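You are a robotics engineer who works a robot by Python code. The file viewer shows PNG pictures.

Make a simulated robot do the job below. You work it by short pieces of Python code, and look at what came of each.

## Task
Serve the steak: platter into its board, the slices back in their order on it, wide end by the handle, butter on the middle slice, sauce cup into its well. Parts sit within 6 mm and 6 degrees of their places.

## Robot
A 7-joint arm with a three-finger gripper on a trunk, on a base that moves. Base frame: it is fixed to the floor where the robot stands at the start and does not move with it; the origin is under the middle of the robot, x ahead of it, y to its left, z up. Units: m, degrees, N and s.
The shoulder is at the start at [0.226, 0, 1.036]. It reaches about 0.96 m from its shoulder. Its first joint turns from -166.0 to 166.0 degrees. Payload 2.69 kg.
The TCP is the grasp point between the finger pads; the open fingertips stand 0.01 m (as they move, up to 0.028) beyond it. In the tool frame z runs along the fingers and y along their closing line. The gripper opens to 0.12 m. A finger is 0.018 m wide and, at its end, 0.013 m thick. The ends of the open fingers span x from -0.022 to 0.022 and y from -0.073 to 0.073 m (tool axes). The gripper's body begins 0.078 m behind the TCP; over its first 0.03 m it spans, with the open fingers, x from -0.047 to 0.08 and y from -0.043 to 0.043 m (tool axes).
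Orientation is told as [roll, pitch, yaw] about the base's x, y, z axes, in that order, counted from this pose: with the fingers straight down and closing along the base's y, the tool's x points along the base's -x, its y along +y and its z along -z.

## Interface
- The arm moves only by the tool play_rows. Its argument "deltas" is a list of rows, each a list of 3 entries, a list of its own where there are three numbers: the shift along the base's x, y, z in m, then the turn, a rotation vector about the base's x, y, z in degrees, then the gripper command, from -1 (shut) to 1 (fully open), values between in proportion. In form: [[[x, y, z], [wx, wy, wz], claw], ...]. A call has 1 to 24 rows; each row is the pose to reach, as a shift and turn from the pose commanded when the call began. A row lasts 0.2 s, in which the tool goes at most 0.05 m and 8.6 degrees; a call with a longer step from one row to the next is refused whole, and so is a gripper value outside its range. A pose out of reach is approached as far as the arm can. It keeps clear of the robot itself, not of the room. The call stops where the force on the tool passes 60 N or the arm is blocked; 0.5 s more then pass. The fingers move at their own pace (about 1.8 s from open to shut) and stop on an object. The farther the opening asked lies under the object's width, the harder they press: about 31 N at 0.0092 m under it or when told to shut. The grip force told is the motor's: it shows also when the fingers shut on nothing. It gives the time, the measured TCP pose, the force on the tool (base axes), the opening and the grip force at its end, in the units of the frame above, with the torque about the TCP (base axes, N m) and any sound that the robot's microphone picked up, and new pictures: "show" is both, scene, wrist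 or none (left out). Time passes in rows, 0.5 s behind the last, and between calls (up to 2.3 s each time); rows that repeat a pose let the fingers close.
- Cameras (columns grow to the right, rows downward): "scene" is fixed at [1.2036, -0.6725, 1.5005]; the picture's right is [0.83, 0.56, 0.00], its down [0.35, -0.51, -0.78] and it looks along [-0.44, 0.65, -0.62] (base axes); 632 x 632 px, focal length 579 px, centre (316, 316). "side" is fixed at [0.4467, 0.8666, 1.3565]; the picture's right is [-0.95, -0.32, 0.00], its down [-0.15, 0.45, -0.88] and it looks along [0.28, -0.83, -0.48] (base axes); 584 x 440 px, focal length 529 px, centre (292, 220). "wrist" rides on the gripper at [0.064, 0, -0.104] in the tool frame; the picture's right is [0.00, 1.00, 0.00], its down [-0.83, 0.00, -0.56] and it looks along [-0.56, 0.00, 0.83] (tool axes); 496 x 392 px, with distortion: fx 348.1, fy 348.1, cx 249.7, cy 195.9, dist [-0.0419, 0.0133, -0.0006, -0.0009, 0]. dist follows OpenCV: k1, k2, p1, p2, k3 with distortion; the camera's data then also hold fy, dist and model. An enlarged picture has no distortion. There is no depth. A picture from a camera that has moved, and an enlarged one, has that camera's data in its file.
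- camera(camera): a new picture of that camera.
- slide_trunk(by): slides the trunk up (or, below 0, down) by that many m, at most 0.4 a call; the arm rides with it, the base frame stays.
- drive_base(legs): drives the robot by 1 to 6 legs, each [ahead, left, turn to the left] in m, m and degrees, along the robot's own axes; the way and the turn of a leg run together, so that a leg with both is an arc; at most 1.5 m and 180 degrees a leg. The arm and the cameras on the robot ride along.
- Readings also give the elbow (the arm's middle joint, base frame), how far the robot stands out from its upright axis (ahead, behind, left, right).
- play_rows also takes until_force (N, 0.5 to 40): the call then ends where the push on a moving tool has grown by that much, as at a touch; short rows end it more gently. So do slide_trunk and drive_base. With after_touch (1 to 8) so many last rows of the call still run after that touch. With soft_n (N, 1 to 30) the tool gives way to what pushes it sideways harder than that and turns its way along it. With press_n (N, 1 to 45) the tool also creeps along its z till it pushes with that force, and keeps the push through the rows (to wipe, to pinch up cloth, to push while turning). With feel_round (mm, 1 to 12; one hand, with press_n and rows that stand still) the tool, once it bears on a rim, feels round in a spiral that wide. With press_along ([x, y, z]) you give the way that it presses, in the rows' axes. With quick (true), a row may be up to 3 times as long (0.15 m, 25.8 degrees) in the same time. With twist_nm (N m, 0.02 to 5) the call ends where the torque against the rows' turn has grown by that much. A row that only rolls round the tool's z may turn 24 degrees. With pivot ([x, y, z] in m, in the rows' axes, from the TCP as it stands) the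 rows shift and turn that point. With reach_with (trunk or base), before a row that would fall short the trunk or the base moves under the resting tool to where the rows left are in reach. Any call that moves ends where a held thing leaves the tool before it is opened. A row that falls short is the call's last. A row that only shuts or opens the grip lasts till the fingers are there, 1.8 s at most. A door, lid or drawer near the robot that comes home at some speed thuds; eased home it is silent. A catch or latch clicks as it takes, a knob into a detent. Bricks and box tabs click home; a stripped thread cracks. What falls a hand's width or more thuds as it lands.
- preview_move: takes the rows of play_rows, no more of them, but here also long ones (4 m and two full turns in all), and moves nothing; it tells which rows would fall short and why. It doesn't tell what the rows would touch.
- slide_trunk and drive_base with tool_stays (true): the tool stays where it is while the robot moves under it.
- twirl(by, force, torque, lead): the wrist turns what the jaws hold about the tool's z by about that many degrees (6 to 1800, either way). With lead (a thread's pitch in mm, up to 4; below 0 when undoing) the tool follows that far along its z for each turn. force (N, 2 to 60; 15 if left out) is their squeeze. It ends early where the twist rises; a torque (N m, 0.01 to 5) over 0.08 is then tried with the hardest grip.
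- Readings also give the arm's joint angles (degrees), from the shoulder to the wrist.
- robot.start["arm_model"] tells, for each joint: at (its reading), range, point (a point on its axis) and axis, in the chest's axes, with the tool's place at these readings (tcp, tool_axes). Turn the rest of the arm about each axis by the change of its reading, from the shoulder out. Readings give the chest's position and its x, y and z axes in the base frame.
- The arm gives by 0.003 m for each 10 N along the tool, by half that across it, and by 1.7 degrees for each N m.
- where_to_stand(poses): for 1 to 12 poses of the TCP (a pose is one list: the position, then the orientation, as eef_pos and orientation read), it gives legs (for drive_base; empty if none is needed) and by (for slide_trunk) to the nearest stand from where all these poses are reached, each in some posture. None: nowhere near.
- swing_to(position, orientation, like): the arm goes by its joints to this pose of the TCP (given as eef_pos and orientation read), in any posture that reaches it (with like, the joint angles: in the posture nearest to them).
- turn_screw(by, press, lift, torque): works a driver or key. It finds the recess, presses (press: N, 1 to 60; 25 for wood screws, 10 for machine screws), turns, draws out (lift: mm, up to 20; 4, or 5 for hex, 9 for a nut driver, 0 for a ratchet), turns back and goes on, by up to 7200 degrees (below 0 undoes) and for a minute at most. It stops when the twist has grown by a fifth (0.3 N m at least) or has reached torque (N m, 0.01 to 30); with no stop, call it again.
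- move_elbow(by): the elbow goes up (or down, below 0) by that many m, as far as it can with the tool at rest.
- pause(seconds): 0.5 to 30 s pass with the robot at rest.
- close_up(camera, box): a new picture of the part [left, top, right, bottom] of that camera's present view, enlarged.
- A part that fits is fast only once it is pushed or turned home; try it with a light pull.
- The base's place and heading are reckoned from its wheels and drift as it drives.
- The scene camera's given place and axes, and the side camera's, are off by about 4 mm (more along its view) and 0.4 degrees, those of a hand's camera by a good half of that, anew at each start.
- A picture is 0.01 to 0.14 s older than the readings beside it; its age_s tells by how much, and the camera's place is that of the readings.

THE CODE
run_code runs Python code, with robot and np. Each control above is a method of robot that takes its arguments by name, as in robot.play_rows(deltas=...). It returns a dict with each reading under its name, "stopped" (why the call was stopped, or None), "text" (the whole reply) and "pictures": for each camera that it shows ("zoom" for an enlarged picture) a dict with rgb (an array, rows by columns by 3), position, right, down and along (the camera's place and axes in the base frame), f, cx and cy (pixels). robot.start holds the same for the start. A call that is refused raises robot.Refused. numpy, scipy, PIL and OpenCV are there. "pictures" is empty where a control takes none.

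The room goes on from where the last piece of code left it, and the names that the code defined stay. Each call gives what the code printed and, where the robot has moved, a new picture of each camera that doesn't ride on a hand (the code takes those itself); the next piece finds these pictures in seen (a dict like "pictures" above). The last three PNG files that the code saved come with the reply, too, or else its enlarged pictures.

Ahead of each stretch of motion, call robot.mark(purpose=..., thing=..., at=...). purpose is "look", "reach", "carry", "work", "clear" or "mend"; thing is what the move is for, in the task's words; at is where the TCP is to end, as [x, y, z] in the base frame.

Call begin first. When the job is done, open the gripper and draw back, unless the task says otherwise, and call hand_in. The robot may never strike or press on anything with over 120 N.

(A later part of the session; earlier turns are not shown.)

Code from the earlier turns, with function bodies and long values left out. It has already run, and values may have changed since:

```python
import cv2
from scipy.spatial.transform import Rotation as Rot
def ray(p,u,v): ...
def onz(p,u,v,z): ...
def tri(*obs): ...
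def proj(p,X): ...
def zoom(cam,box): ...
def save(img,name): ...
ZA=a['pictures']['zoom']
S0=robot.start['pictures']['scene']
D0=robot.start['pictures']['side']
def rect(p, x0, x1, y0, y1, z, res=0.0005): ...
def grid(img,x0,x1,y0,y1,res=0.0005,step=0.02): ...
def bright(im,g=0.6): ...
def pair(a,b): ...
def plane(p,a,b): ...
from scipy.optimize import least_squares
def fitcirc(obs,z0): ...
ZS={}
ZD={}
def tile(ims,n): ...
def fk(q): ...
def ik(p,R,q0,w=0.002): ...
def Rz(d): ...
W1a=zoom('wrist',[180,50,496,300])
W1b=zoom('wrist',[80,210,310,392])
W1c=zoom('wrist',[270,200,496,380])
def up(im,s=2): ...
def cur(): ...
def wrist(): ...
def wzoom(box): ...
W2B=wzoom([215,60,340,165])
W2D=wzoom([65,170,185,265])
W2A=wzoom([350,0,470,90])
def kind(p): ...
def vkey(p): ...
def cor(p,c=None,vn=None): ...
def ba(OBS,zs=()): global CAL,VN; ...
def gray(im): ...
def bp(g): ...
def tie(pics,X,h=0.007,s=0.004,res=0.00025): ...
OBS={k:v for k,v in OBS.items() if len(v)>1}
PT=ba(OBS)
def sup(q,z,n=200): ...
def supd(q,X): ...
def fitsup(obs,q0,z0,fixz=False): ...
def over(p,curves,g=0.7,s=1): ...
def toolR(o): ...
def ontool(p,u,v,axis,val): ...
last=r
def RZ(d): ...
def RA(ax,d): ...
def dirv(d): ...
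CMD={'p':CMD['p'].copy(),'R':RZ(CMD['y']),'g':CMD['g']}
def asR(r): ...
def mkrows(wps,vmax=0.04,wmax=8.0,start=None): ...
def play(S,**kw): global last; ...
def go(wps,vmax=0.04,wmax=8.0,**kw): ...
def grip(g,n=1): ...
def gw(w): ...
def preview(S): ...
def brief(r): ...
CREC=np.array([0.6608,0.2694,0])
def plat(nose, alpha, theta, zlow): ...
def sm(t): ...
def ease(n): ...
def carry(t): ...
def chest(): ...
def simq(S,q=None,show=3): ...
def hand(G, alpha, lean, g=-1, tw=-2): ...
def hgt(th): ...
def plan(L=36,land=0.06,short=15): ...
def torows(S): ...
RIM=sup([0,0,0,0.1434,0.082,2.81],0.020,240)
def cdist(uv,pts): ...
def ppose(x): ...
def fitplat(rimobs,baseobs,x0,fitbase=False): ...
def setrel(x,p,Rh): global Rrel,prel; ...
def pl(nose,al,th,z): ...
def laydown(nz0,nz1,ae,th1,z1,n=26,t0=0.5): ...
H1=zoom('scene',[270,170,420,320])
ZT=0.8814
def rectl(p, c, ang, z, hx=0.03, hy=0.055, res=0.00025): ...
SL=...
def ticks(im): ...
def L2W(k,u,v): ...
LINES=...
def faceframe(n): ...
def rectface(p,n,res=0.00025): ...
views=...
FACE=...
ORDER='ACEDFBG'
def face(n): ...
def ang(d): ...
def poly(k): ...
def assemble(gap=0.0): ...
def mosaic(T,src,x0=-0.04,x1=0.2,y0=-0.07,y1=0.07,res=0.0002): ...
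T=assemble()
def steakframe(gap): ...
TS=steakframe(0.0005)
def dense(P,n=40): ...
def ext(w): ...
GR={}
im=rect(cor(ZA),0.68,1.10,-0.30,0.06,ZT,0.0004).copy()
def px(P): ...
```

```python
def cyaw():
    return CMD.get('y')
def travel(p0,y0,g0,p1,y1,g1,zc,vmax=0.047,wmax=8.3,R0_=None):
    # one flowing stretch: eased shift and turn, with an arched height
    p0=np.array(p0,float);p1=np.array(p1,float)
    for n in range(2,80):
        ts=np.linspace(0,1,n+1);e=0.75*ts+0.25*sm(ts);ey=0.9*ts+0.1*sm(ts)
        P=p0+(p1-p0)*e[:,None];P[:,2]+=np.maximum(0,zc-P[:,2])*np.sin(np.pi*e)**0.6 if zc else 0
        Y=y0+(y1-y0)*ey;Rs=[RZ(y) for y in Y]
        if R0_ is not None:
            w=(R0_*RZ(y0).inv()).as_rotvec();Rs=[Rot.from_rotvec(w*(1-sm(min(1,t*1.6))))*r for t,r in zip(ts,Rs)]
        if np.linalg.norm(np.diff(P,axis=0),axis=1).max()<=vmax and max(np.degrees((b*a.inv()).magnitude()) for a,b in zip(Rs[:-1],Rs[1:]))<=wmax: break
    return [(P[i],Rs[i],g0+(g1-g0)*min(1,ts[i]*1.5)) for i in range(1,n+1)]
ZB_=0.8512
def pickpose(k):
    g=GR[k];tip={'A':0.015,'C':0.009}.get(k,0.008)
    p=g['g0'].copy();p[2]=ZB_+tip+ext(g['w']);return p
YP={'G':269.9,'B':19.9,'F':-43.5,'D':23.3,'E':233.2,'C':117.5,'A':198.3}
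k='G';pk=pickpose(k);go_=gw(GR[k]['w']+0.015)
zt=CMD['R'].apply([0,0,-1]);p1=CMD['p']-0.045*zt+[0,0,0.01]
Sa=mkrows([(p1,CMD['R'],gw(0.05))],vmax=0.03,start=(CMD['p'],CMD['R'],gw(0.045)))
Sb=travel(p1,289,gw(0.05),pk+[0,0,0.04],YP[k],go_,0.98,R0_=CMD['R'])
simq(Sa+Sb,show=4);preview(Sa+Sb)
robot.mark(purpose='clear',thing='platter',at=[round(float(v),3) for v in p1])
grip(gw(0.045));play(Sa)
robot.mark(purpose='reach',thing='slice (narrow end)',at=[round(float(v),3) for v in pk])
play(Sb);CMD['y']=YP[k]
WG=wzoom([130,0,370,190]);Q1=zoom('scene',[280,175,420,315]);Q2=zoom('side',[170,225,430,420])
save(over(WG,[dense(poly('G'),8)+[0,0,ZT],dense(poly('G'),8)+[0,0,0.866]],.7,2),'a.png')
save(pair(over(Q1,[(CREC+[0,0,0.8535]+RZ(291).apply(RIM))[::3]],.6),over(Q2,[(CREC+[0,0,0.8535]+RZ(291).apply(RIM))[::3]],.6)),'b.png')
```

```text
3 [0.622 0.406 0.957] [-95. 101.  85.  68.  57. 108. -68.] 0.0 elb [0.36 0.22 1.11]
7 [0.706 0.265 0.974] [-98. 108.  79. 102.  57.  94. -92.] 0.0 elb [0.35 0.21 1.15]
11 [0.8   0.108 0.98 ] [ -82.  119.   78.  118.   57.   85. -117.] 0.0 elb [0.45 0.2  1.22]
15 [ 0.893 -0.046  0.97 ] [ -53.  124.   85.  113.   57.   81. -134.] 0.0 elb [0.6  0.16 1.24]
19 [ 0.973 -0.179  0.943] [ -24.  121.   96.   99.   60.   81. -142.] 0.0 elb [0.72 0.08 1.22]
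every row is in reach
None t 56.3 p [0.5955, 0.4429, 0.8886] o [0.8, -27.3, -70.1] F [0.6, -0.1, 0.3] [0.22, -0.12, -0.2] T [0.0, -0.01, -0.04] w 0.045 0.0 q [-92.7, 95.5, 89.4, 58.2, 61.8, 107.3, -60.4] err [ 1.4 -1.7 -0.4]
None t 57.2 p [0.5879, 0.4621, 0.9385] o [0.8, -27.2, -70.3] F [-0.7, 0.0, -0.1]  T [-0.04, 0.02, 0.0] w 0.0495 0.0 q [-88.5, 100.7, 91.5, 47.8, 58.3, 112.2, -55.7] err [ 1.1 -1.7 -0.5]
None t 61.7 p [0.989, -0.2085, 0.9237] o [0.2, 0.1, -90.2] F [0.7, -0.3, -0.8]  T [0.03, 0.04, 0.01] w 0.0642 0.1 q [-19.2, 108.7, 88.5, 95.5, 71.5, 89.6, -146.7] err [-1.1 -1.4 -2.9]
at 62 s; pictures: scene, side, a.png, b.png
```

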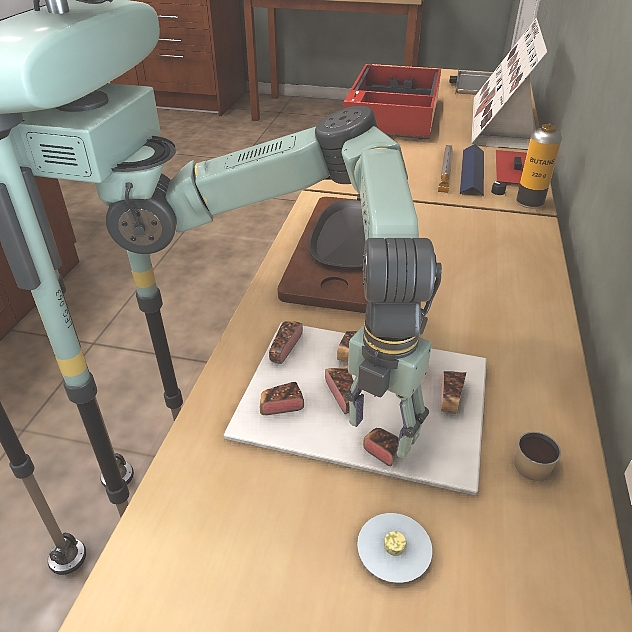

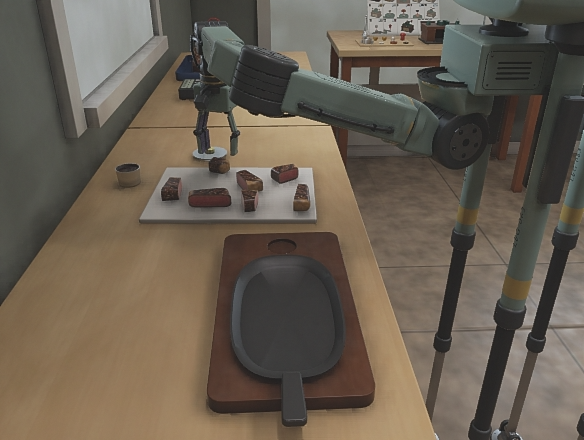

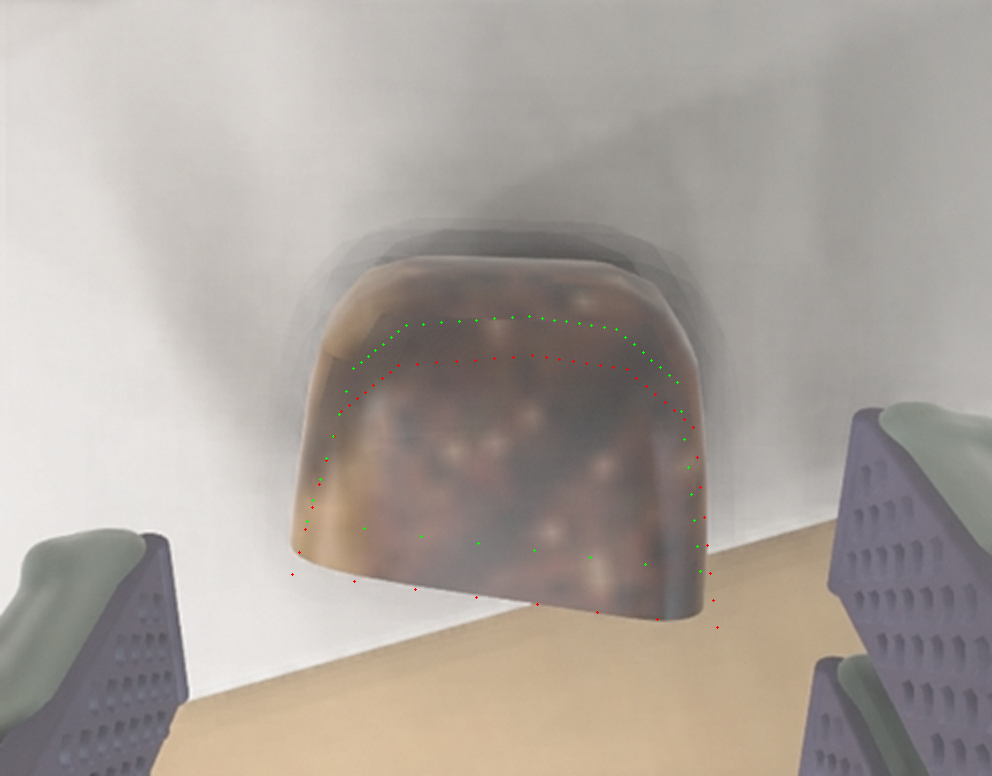

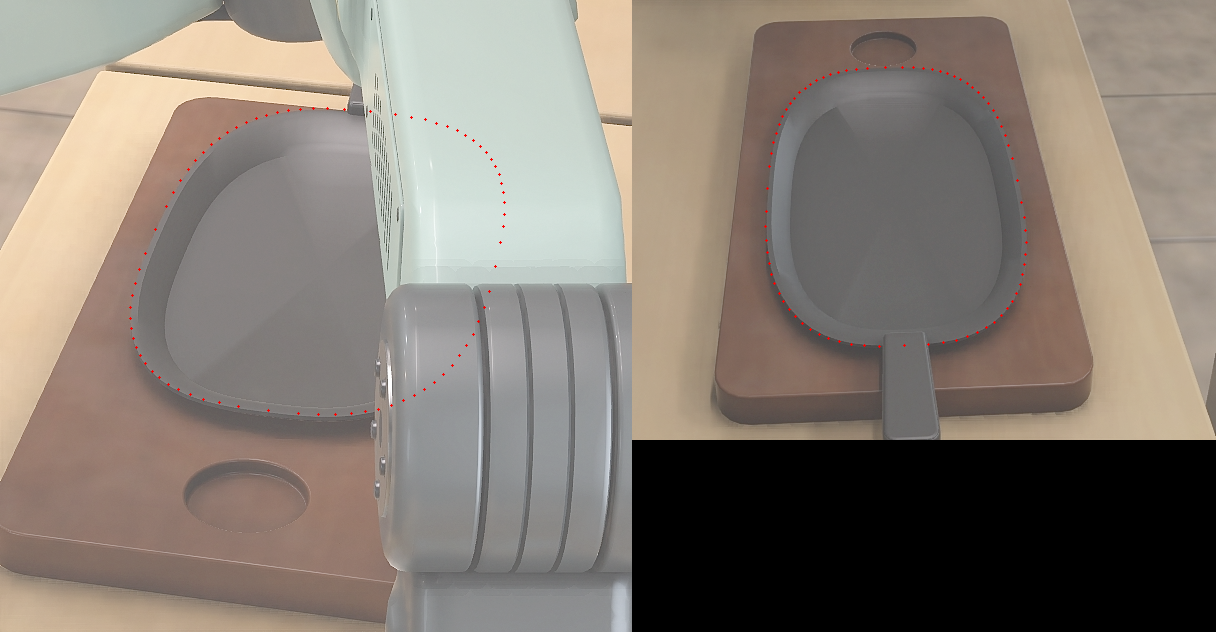

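```python
o,sc=tie([ZS['G'],WG],PT['tG']);print(sc)
X=PT['tG'];u0=[ob for ob in OBS['tG'] if ob[0] is ZS['G']][0];Xs=onz(cor(ZS['G']),u0[1],u0[2],X[2]);o,sc=tie([ZS['G'],WG],Xs);OBS['tG'].append(o[1])
PT=ba(OBS)
PA=dense(poly('A'),8)
save(tile([over(W1a,[PA+[0,0,0.859],PA+[0,0,0.873]],.7,2)[100:400,500:],over(ZD['A'],[PA+[0,0,0.859],PA+[0,0,0.873]],.6),over(W2A,[PA+[0,0,0.859],PA+[0,0,0.873]],.7)],3),'a.png')
save(over(WG,[dense(poly('G'),8)+[0,0,0.859],dense(poly('G'),8)+[0,0,0.873]],.7,2),'b.png')
```

```text
[0.94]
scene [ 0.0006 -0.0009  0.0023  0.0011 -0.0018  0.0004] 
side [ 0.0003 -0.0023  0.0012 -0.0007  0.003   0.0024] 
wrist [-0.0007 -0.0007  0.0003  0.0008 -0.0015 -0.0029] 
drift [ 0.0005 -0.0025] -0.6450583792219413
c1 [ 0.7843 -0.3     0.8486] [0.0006, 0.0004, 0.0002]
c2 [ 0.702  -0.0459  0.8506] [0.0005, 0.0003, 0.0002, 0.0007]
c3 [ 1.1256 -0.1901  0.8487] [0.0004, 0.0005, 0.0002]
c4 [1.0421 0.0645 0.8501] [0.0006, 0.0009, 0.0006, 0.0005]
bt [ 1.069  -0.317   0.8601] [0.0003, 0.0004, 0.0004]
hr [0.9776 0.195  0.8639] [0.0003, 0.0008, 0.0002, 0.0005]
tE [ 0.8868 -0.14    0.8817] [0.0002, 0.0002, 0.0001, 0.0002]
tB [ 0.8521 -0.0534  0.8818] [0.0001, 0.0001, 0.0002]
tC [ 0.9219 -0.0416  0.8818] [0.0001, 0.0001, 0.0001, 0.0002]
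tD [ 1.0225 -0.0518  0.8815] [0.0, 0.0002, 0.0004, 0.0002]
tF [ 0.8241 -0.2071  0.8816] [0.0002, 0.0002, 0.0001]
tG [ 0.9967 -0.2021  0.8813] [0.0001, 0.0002, 0.0002, 0.0]
well [0.7288 0.0909 0.8613] [0.0003, 0.0003]
at 62 s; pictures: a.png, b.png
```

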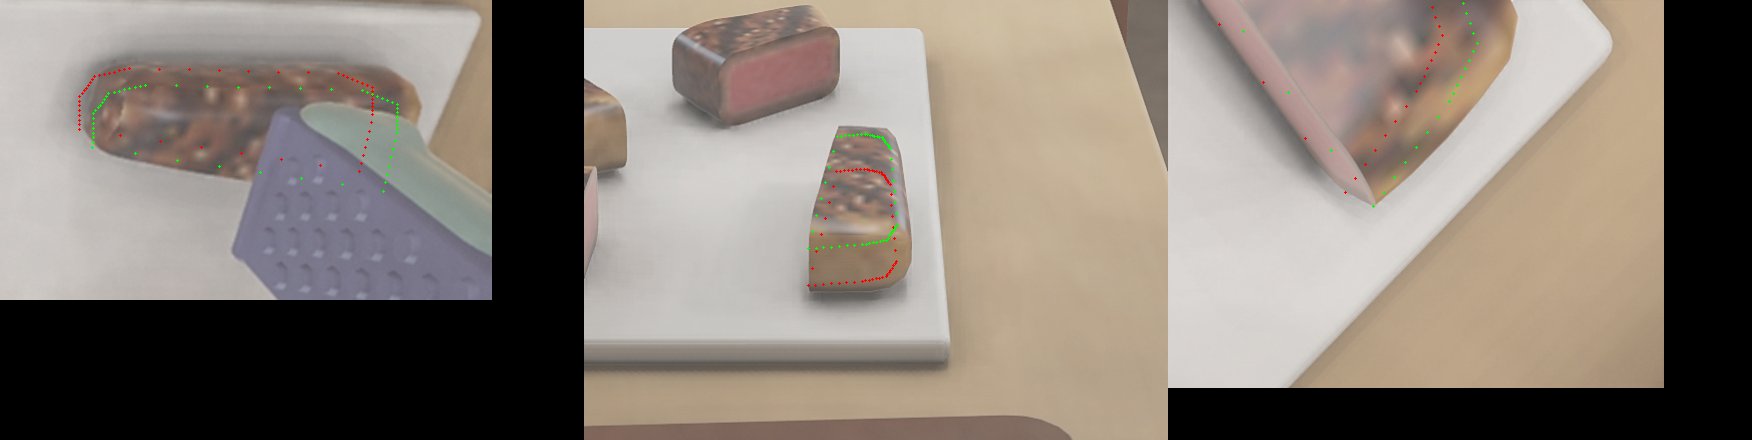

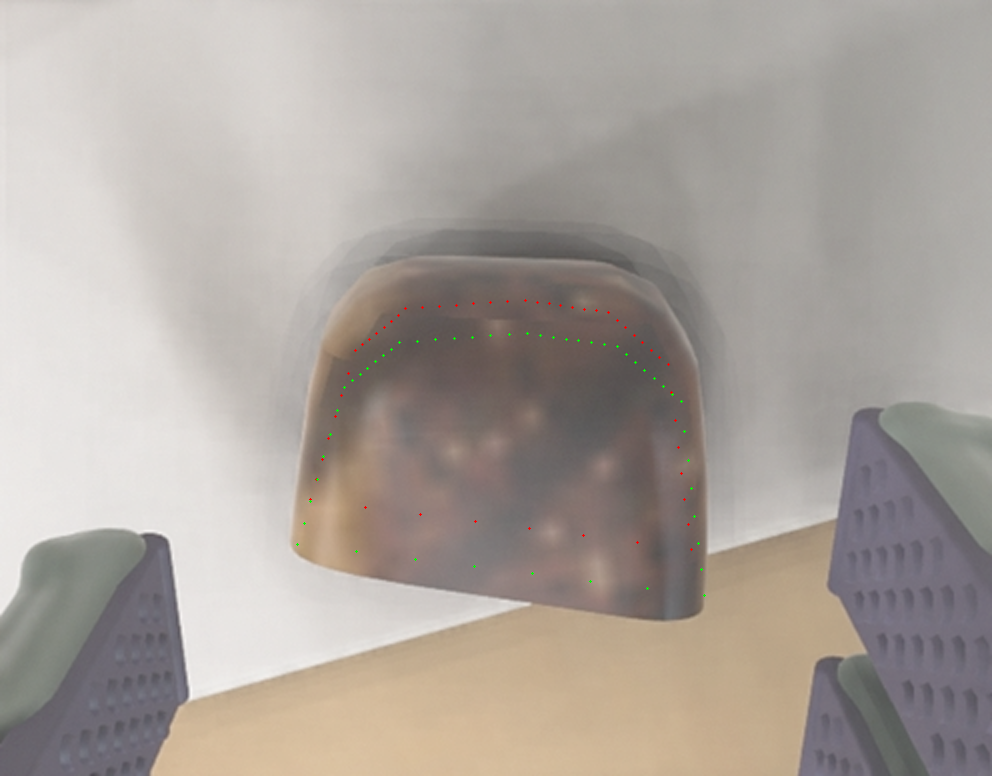

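```python
BIAS=np.array([0,-0.0012,-0.0012])
ZT=0.8816;ZFL=0.8612;CP=CREC.copy();AP=291.0
def target(k):
    r,t=TS[k];return r+AP,Rz(AP)@t+CP
def locate(k,pic,r,t,z,ref=None,res=0.00025,verbose=True):
    # finds X_now=Rz(r)X_orig+t by the top's texture; z is the top's present height
    c,a=SL[k];P=poly(k);cen=P.mean(0)
    A_=np.arange(0.05,-0.05,-res);B_=np.arange(-0.03,0.03,res);A,B=np.meshgrid(A_,B_,indexing='ij')
    W=np.array([c[0],c[1],0])+A.reshape(-1,1)*dirv(a)+B.reshape(-1,1)*dirv(a-90)
    m=np.zeros(A.shape,np.uint8);Q=P-[c[0],c[1],0];cv2.fillPoly(m,[np.round(np.stack([(Q@dirv(a-90)+0.03)/res,(0.05-Q@dirv(a))/res],1)).astype(np.int32)],1)
    m=cv2.erode(m,np.ones((81,17),np.uint8))>0
    def samp(p,X):
        uv=proj(p,X).astype(np.float32).reshape(A.shape+(2,));g=cv2.remap(p['rgb'][...,0],uv[...,0],uv[...,1],cv2.INTER_LINEAR).astype(np.float32)
        mm=m.astype(np.float32);g=cv2.GaussianBlur(g,(0,0),2.5);g=g-cv2.GaussianBlur(g*mm,(0,0),20)/(cv2.GaussianBlur(mm,(0,0),20)+1e-6);v=g[m];return (v-v.mean())/v.std()
    ref=samp(cor(ZS[k]),W+[0,0,ZT]);q=cor(pic)
    def pose(x):
        r2=r+x[2];cw=Rz(r)@cen+t+[x[0]/1000,x[1]/1000,0];return r2,cw-Rz(r2)@cen
    def f(x):
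        r2,t2=pose(x);return -(samp(q,W@Rz(r2).T+t2+[0,0,z])*ref).mean()
    from scipy.optimize import minimize
    st=min([(f([i,j,w]),[i,j,w]) for i in (-4,-2,0,2,4) for j in (-4,-2,0,2,4) for w in (-8,-4,0,4,8)])[1]
    s=minimize(f,st,method='Nelder-Mead',options=dict(initial_simplex=np.array(st)+np.vstack([np.zeros(3),np.diag([.7,.7,1.5])]),xatol=0.03,fatol=1e-4))
    if verbose: print('locate',k,'off mm,deg',np.round(s.x,1),'score',round(-s.fun,2))
    return pose(s.x)
def meas(): return np.array(last['eef_pos']),last['orientation'][2]
def outline(k,r,t,z): return dense(poly(k),10)@Rz(r).T+t+[0,0,z]
HOLD={}
def take(k,squeeze=0.0035):
    pk=pickpose(k)-BIAS
    go([(pk,YP[k],CMD['g'])],vmax=0.02);grip(gw(GR[k]['w']-squeeze))
    p,y=meas();HOLD.update(k=k,p=p,y=y,dz=ZT-p[2])
def placeguess(k):
    r,t=target(k);p=Rz(r)@HOLD['p']+t;p[2]=ZFL+(HOLD['p'][2]-ZB_);return p,(HOLD['y']+r)%360
def bring(k,hover=0.012,back=0.006):
    pp,yp=placeguess(k);robot.mark(purpose='carry',thing='slice',at=[round(float(v),3) for v in pp])
    p0=CMD['p'].copy();p1=p0+[0,0,0.038];ph=pp-BIAS+back*dirv(AP+180)
    S=[(p0+[0,0,0.012],CMD['R'],CMD['g']),(p1,CMD['R'],CMD['g'])]+travel(p1,YP[k],CMD['g'],ph+[0,0,0.042],yp,CMD['g'],0.955)+[(ph+[0,0,0.024],RZ(yp),CMD['g']),(ph+[0,0,hover],RZ(yp),CMD['g'])]
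    play(S);CMD['y']=yp
def inhand(k,pic):
    p,y=meas();r=y-HOLD['y'];t=p-Rz(r)@HOLD['p'];t[2]=0;return locate(k,pic,r,t,p[2]+HOLD['dz'])
print(locate('G',WG,0,np.zeros(3),ZT))
take('G')
WG2=wzoom([130,40,370,230]);inhand('G',WG2)
save(up(bright(WG2['rgb'],.7)),'a.png')
```

```text
locate G off mm,deg [0.  0.  0.2] score 0.9
(np.float64(0.23800498192014133), array([-0.0008, -0.0041,  0.    ]))
None t 62.6 p [0.9913, -0.2073, 0.8861] o [0.3, 0.0, -89.9] F [0.5, -0.6, -0.5]  T [0.01, -0.04, -0.02] w 0.0642 0.1 q [-19.3, 106.2, 91.6, 97.2, 74.4, 86.3, -147.5] err [ 1.2 -1.4 -1.7]
None t 63.3 p [0.991, -0.2074, 0.8869] o [0.3, 0.0, -89.9] F [-0.1, -0.1, -0.1] [-0.1, -0.23, 0.19] T [-0.01, -0.02, 0.0] w 0.0506 12.9 q [-19.3, 106.3, 91.5, 97.2, 74.3, 86.4, -147.5] err [ 0.9 -1.5 -0.9]
locate G off mm,deg [0.2 2.1 0.7] score 0.91
at 63 s; pictures: scene, side, a.png
```

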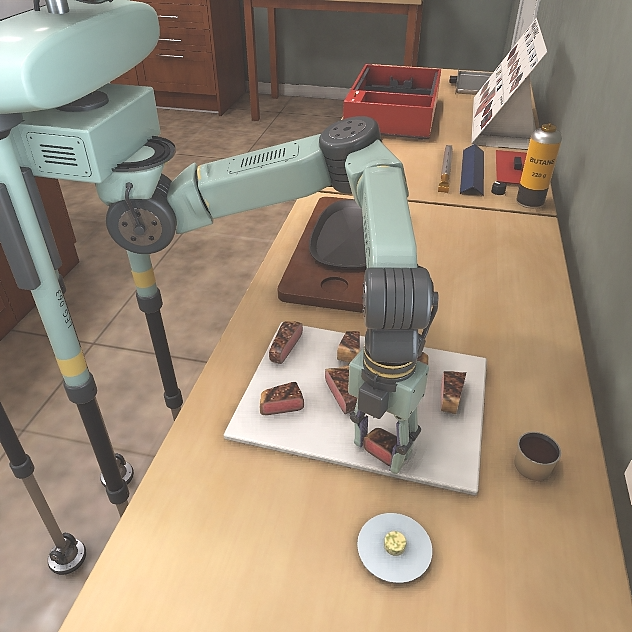

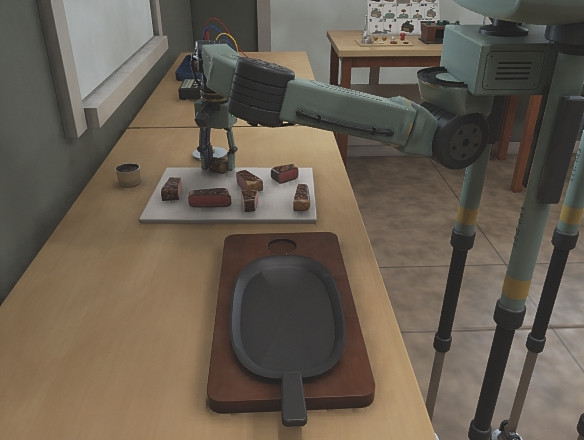

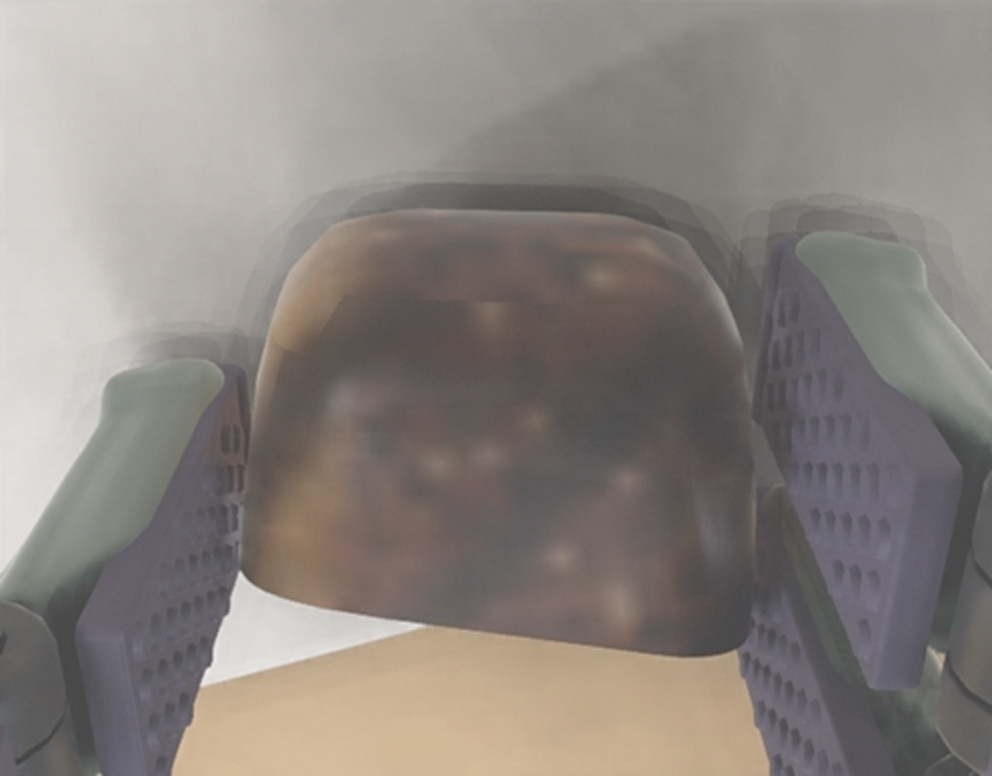

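```python
u,v=proj(cor(S0),[0.99,-0.2,0.87])[0];Gs=zoom('scene',[int(u-52),int(v-52),int(u+53),int(v+53)])
u,v=proj(cor(D0),[0.99,-0.2,0.87])[0];Gd=zoom('side',[int(u-48),int(v-36),int(u+49),int(v+37)])
locate('G',Gs,0,np.zeros(3),ZT);locate('G',Gd,0,np.zeros(3),ZT);locate('G',ZD['G'],0,np.zeros(3),ZT)
edge=np.linspace(PT['c1'],PT['c3'],150)
save(tile([over(WG2,[edge],.7,1),over(WG,[edge],.7,1),over(Gs,[outline('G',0,np.zeros(3),ZT)])],3),'a.png')
for w in (WG,WG2):
    R=toolR(w['ori']);print(R.T@(w['position']-w['tcp']),R.T@w['along'],w['ori'])
```

```text
locate G off mm,deg [ 0.2 -0.   0.1] score 0.95
locate G off mm,deg [-0.1  0.1  0.6] score 0.87
locate G off mm,deg [-0.4  0.2  0.6] score 0.93
[ 0.0624  0.0005 -0.1053] [-0.5579  0.0035  0.8299] [0.2, 0.1, -90.2]
[ 0.0641 -0.0005 -0.1031] [-0.5543  0.0025  0.8323] [0.3, 0.0, -89.9]
at 63 s; pictures: a.png
```

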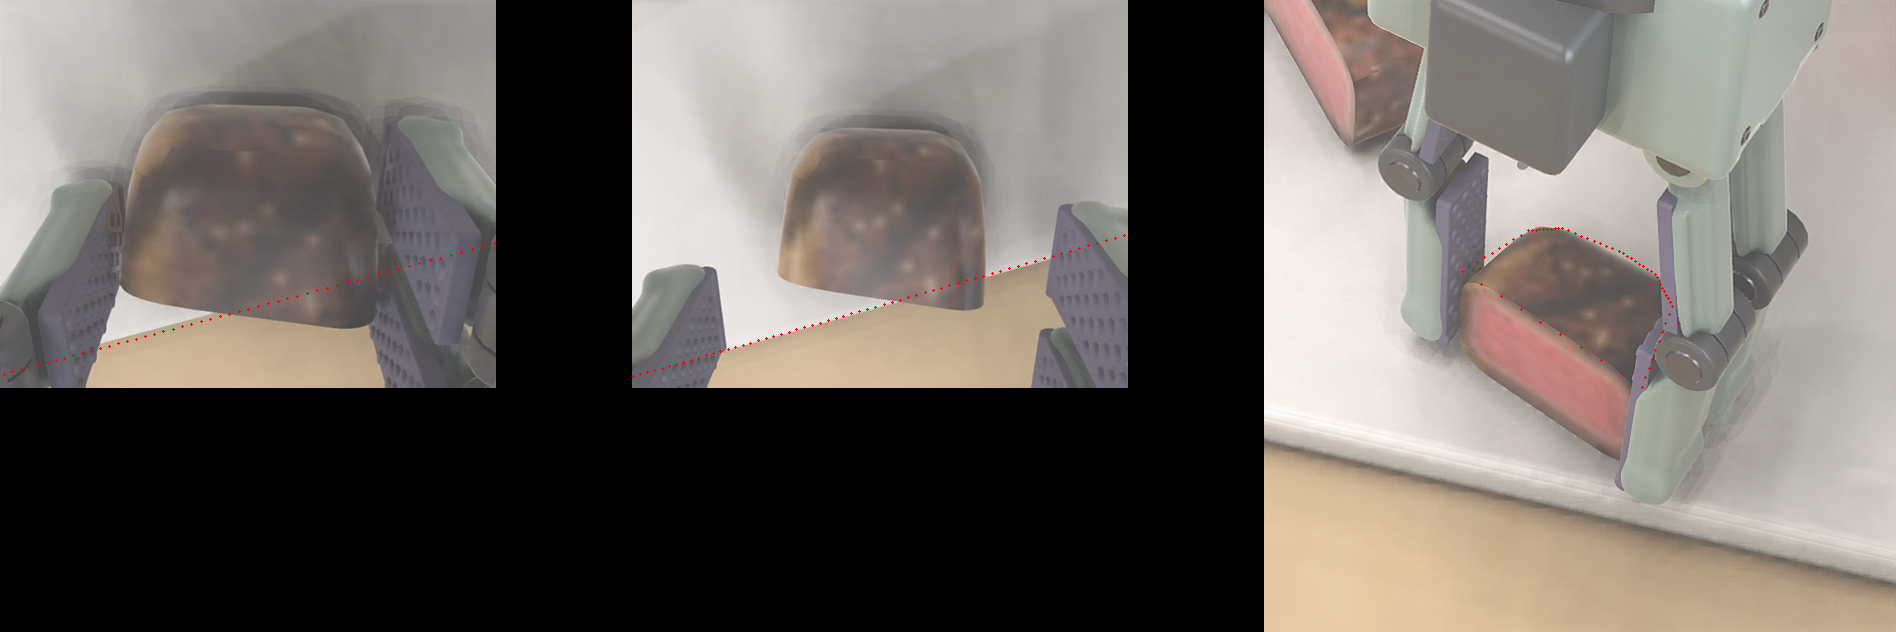

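```python
from scipy.optimize import minimize
class Tex:
    def __init__(s,k,res=0.0003):
        c,a=SL[k];P=poly(k);s.cen=P.mean(0);s.k=k
        A,B=np.meshgrid(np.arange(0.05,-0.05,-res),np.arange(-0.024,0.024,res),indexing='ij');s.sh=A.shape
        s.W=np.array([c[0],c[1],0])+A.reshape(-1,1)*dirv(a)+B.reshape(-1,1)*dirv(a-90)
        m=np.zeros(A.shape,np.uint8);Q=P-[c[0],c[1],0];cv2.fillPoly(m,[np.round(np.stack([(Q@dirv(a-90)+0.024)/res,(0.05-Q@dirv(a))/res],1)).astype(np.int32)],1)
        s.m=cv2.erode(m,np.ones((67,15),np.uint8))>0;s.mm=s.m.astype(np.float32);s.nb=cv2.GaussianBlur(s.mm,(0,0),14)+1e-6
        s.ref=s.samp(cor(ZS[k]),s.W+[0,0,ZT])
    def samp(s,p,X):
        uv=proj(p,X).astype(np.float32).reshape(s.sh+(2,));g=cv2.remap(p['rgb'][...,0],uv[...,0],uv[...,1],cv2.INTER_LINEAR).astype(np.float32)
        g=cv2.GaussianBlur(g,(0,0),2);g=g-cv2.GaussianBlur(g*s.mm,(0,0),14)/s.nb;v=g[s.m];return (v-v.mean())/(v.std()+1e-6)
TEX={k:Tex(k) for k in ORDER}
def locate(k,pics,r,t,z,freez=False,verbose=True):
    tx=TEX[k];qs=[cor(p) for p in (pics if isinstance(pics,list) else [pics])]
    def pose(x):
        r2=r+x[2];cw=Rz(r)@tx.cen+t+[x[0]/1000,x[1]/1000,0];return r2,cw-Rz(r2)@tx.cen
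    def sc(x):
        r2,t2=pose(x);X=tx.W@Rz(r2).T+t2+[0,0,z+(x[3]/1000 if len(x)>3 else 0)];return [(tx.samp(q,X)*tx.ref).mean() for q in qs]
    f=lambda x:-np.mean(sc(x))
    st=min([(f([i,j,w]),[i,j,w]) for i in (-4,-2,0,2,4) for j in (-4,-2,0,2,4) for w in (-6,0,6)])[1]+([0] if freez else [])
    n=len(st);s=minimize(f,st,method='Nelder-Mead',options=dict(initial_simplex=np.array(st)+np.vstack([np.zeros(n),np.diag([.7,.7,1.5,1][:n])]),xatol=0.03,fatol=1e-4))
    r2,t2=pose(s.x);z2=z+(s.x[3]/1000 if freez else 0)
    rt,tt=target(k);d=(Rz(r2)@tx.cen+t2)-(Rz(rt)@tx.cen+tt);e=np.array([d@dirv(AP)*1000,d@dirv(AP+90)*1000,(r2-rt+180)%360-180])
    if verbose: print(k,[kind(p) for p in (pics if isinstance(pics,list) else [pics])],'score',np.round(sc(s.x),2),'z',round(z2,4),'guess off',np.round(s.x,1),'| from its place (along,fat,deg)',np.round(e,1))
    return r2,t2,z2,e
def fz(X):
    u,v=proj(cor(S0),X)[0];a=zoom('scene',[int(u-52),int(v-52),int(u+53),int(v+53)])
    u,v=proj(cor(D0),X)[0];b=zoom('side',[int(u-55),int(v-41),int(u+55),int(v+42)]);return a,b
def guess():
    p,y=meas();r=y-HOLD['y'];t=p-Rz(r)@HOLD['p'];t[2]=0;return r,t,p[2]+HOLD['dz']
HOLD['p']=CMD['p']+np.array([0.001,-0.0014,-0.0013]);HOLD['dz']=ZT-HOLD['p'][2]
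bring('G',hover=0.012,back=0.0)
Wp=wzoom([100,0,400,240]);Wf=wrist();Fs,Fd=fz(CMD['p']);g=guess()
for pics,fr in (([Wp],False),([Fs],False),([Fd],False),([Fs,Fd],True)): locate('G',pics,*g,freez=fr)
save(tile([bright(Fs['rgb'],.7),bright(Fd['rgb'],.6)],2),'a.png')
save(over(Wf,[(CP+[0,0,0.8535]+RZ(AP).apply(RIM))[::2],sup([CP[0],CP[1],AP,0.1184,0.0686,2.77],ZFL,120)],.6,2),'b.png')
```

```text
None t 69.1 p [0.6886, 0.1954, 0.9085] o [0.3, -0.2, 111.4] F [-0.2, 0.0, -0.8]  T [0.01, -0.01, 0.02] w 0.0506 12.2 q [-100.0, 99.4, 77.0, 126.1, 74.7, 95.1, 60.4] err [ 0.4 -0.8 -1.2]
G ['w'] score [0.89] z 0.9036 guess off [-0.5 -1.5  1.1] | from its place (along,fat,deg) [ 1.1 -0.5  1.3]
G ['s'] score [0.91] z 0.9036 guess off [-0.6 -2.8  0.3] | from its place (along,fat,deg) [ 2.2 -1.1  0.5]
G ['d'] score [0.91] z 0.9036 guess off [-0.5 -5.1  0.8] | from its place (along,fat,deg) [ 4.3 -1.8  1. ]
G ['s', 'd'] score [0.89 0.88] z 0.9042 guess off [-0.5 -3.9  0.7  0.6] | from its place (along,fat,deg) [ 3.3 -1.3  0.8]
at 69 s; pictures: scene, side, a.png, b.png
```

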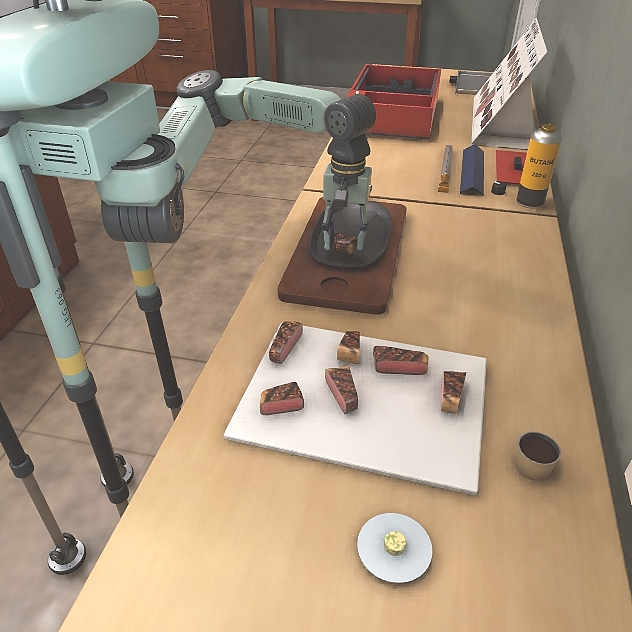

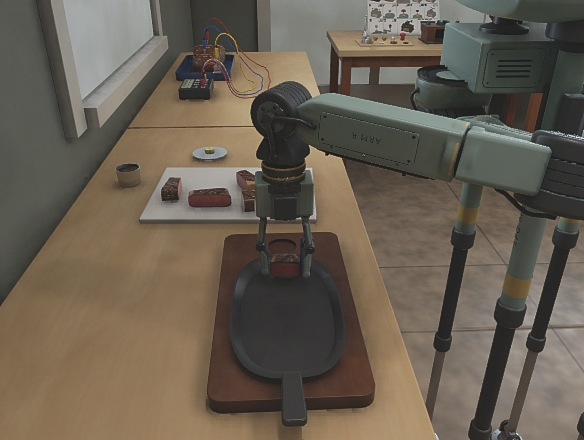

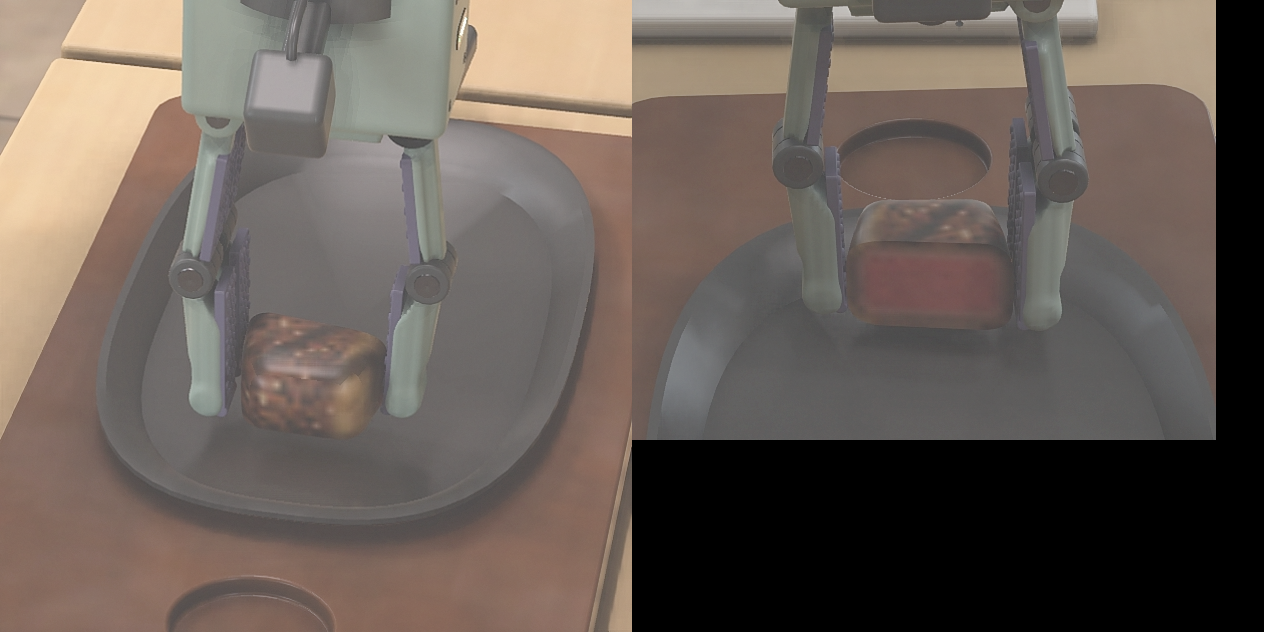

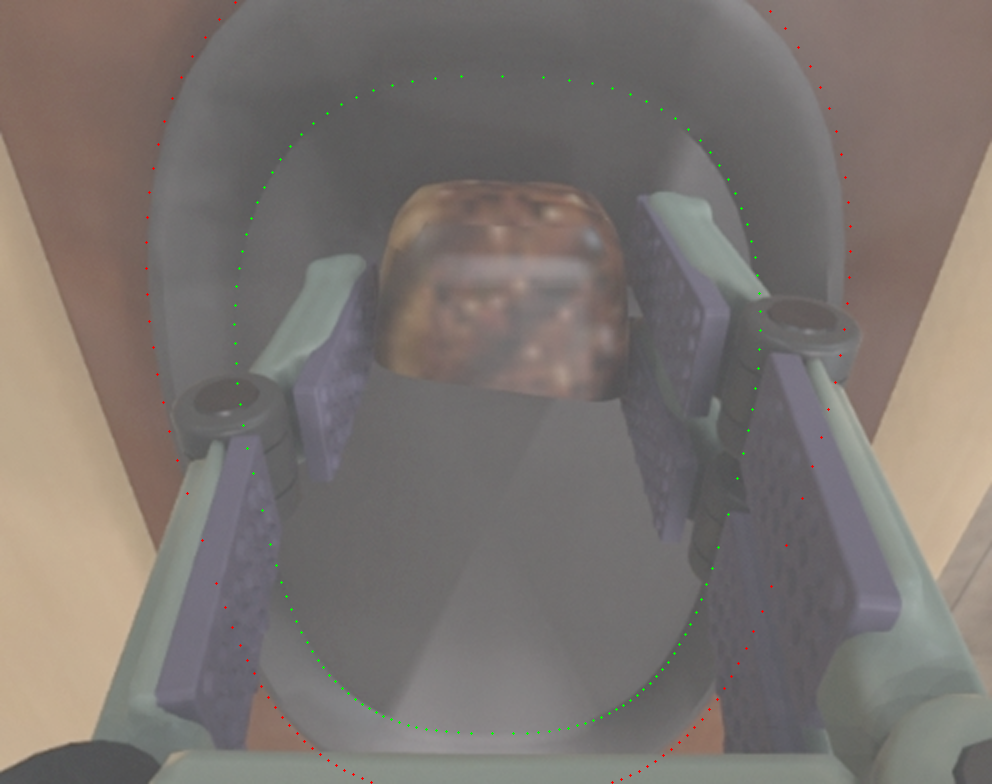

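```python
def edgefit(p,C,half=7):
    # strongest colour edge across the projected outline
    q=cor(p);uv=proj(q,C);tg=np.roll(uv,-1,0)-np.roll(uv,1,0);n=np.stack([tg[:,1],-tg[:,0]],1);n/=np.linalg.norm(n,axis=1)[:,None]
    if ((uv-uv.mean(0))*n).sum()<0: n=-n
    im=p['rgb'].astype(np.float32);red=cv2.GaussianBlur((im[...,0]-im[...,2])/(im.sum(2)+20),(0,0),1);out=[]
    for a,b in zip(uv,n):
        s=np.arange(-half,half+.01,.25);P=(a+s[:,None]*b).astype(np.float32)
        if P.min()<2 or P[:,0].max()>im.shape[1]-3 or P[:,1].max()>im.shape[0]-3: continue
        v=cv2.remap(red,P[None,:,0],P[None,:,1],cv2.INTER_LINEAR)[0]
        if v[:8].mean()<0.035 and v[-8:].mean()>0.07: out.append(tuple(P[np.argmax(v>(v[:8].mean()+v[-8:].mean())/2)]))
    return out
Cr=(CP+[0,0,0.8535]+RZ(AP).apply(RIM))[::3]
ob=[(p,edgefit(p,Cr)) for p in (Q2,Fs,H1)];print([len(o[1]) for o in ob])
def fitrim(ob,x0):
    def f(x):
        C=np.array([x[0],x[1],x[2]])+RZ(x[3]).apply(RIM*[x[4],x[5],1])
        return np.concatenate([cdist(proj(cor(p),C),pts)/p['f']*1000 for p,pts in ob])
    s=least_squares(f,x0,loss='soft_l1',x_scale=[.001,.001,.001,.3,.01,.01]);return s.x,s.fun.std()
xq,e=fitrim(ob,[CP[0],CP[1],0.8535,AP,1,1]);print(xq,e,(xq[:3]-CREC)@dirv(AP),(xq[:3]-CREC)@dirv(AP+90))
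ims=[]
for p,pts in ob:
    im=over(p,[(xq[:3]+RZ(xq[3]).apply(RIM*[xq[4],xq[5],1]))[::3]],.6)
    for u,v in pts: cv2.circle(im,(int(u),int(v)),2,(0,255,0),1)
    ims.append(im)
save(tile(ims,3),'a.png')
```

```text
[65, 34, 51]
[  0.6607   0.269    0.8527 290.8696   1.0083   1.003 ] 0.4522178561242823 0.00030897534826964664 -0.00019073193352794315
at 69 s; pictures: a.png
```

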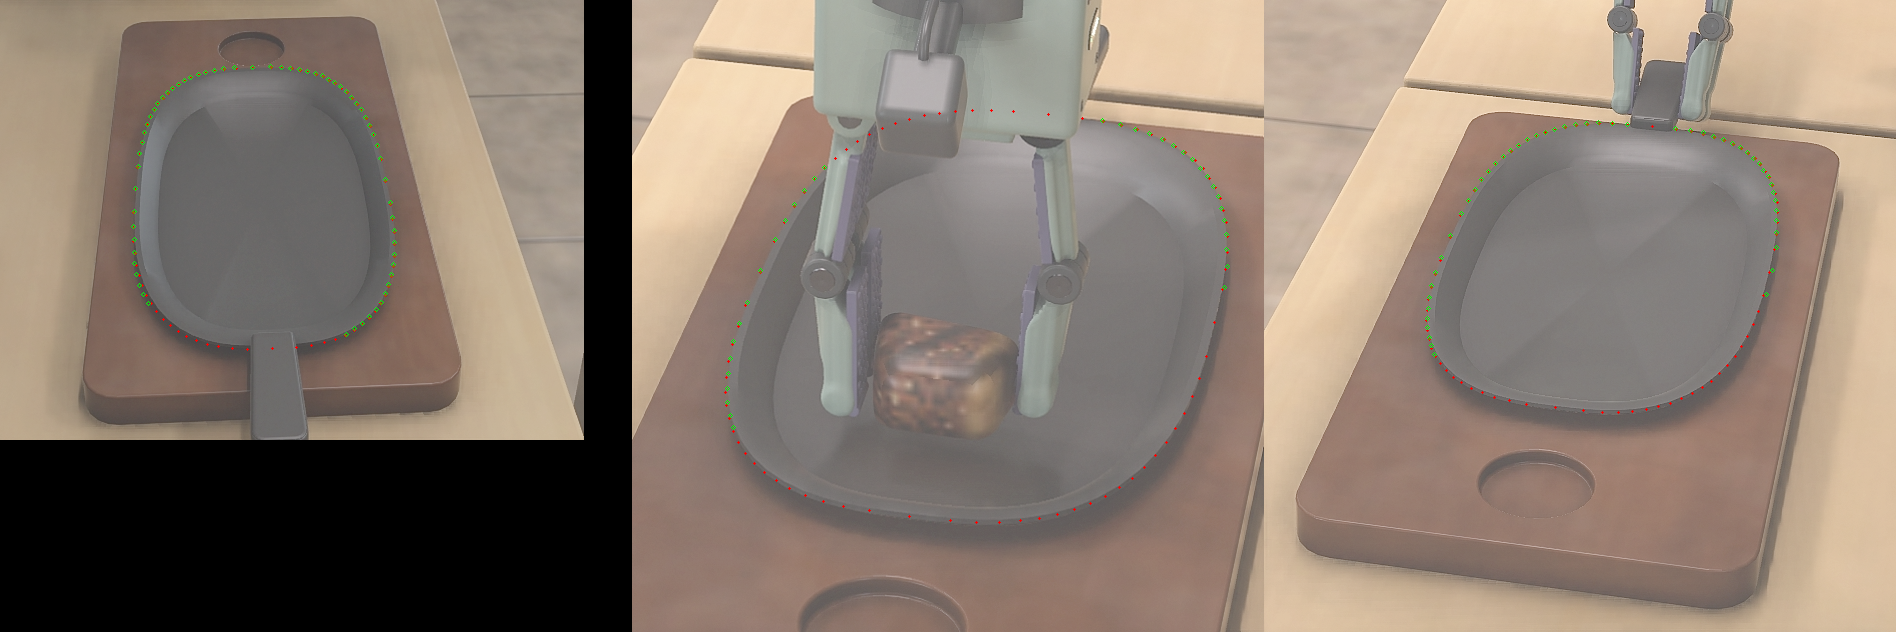

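```python
CP=np.array([xq[0],xq[1],0]);AP=290.9;ZFL=0.8603
def shift(k,e,cen,dz):
    # command that takes the held slice's error e out, turning about the slice's centre
    d=-(e[0]*dirv(AP)+e[1]*dirv(AP+90))/1000;p=CMD['p'].copy();c=np.array([cen[0],cen[1],p[2]])
    return c+Rz(-e[2])@(p-c)+d+[0,0,dz],CMD['y']-e[2]
r_,t_,z_,e_=locate('G',[Fs,Fd],*g,freez=True)
p2,y2=shift('G',e_,Rz(r_)@TEX['G'].cen+t_,ZFL+0.0303-z_)
play([((CMD['p']*0.2+p2*0.8)*[1,1,0]+[0,0,p2[2]+0.007],RZ(y2),CMD['g']),(p2+[0,0,0.003],RZ(y2),CMD['g']),(p2,RZ(y2),CMD['g'])]);CMD['y']=y2
Fs,Fd=fz(CMD['p']);locate('G',[Fs,Fd],*target('G'),ZFL+0.0303,freez=True)
save(tile([bright(Fs['rgb'],.7),bright(Fd['rgb'],.6)],2),'a.png')
```

```text
G ['s', 'd'] score [0.89 0.88] z 0.9042 guess off [-0.5 -3.9  0.7  0.6] | from its place (along,fat,deg) [ 2.9 -1.   0.9]
None t 70.0 p [0.6894, 0.1987, 0.8971] o [0.2, -0.2, 110.5] F [1.2, -0.8, 2.3]  T [0.02, -0.03, 0.02] w 0.0506 12.1 q [-100.0, 98.4, 78.6, 126.3, 76.5, 94.4, 61.6] err [ 1.1 -0.7  1. ]
G ['s', 'd'] score [0.9  0.91] z 0.8914 guess off [ 0.5  0.4 -0.2  0.8] | from its place (along,fat,deg) [-0.2  0.6 -0.2]
at 70 s; pictures: scene, side, a.png
```

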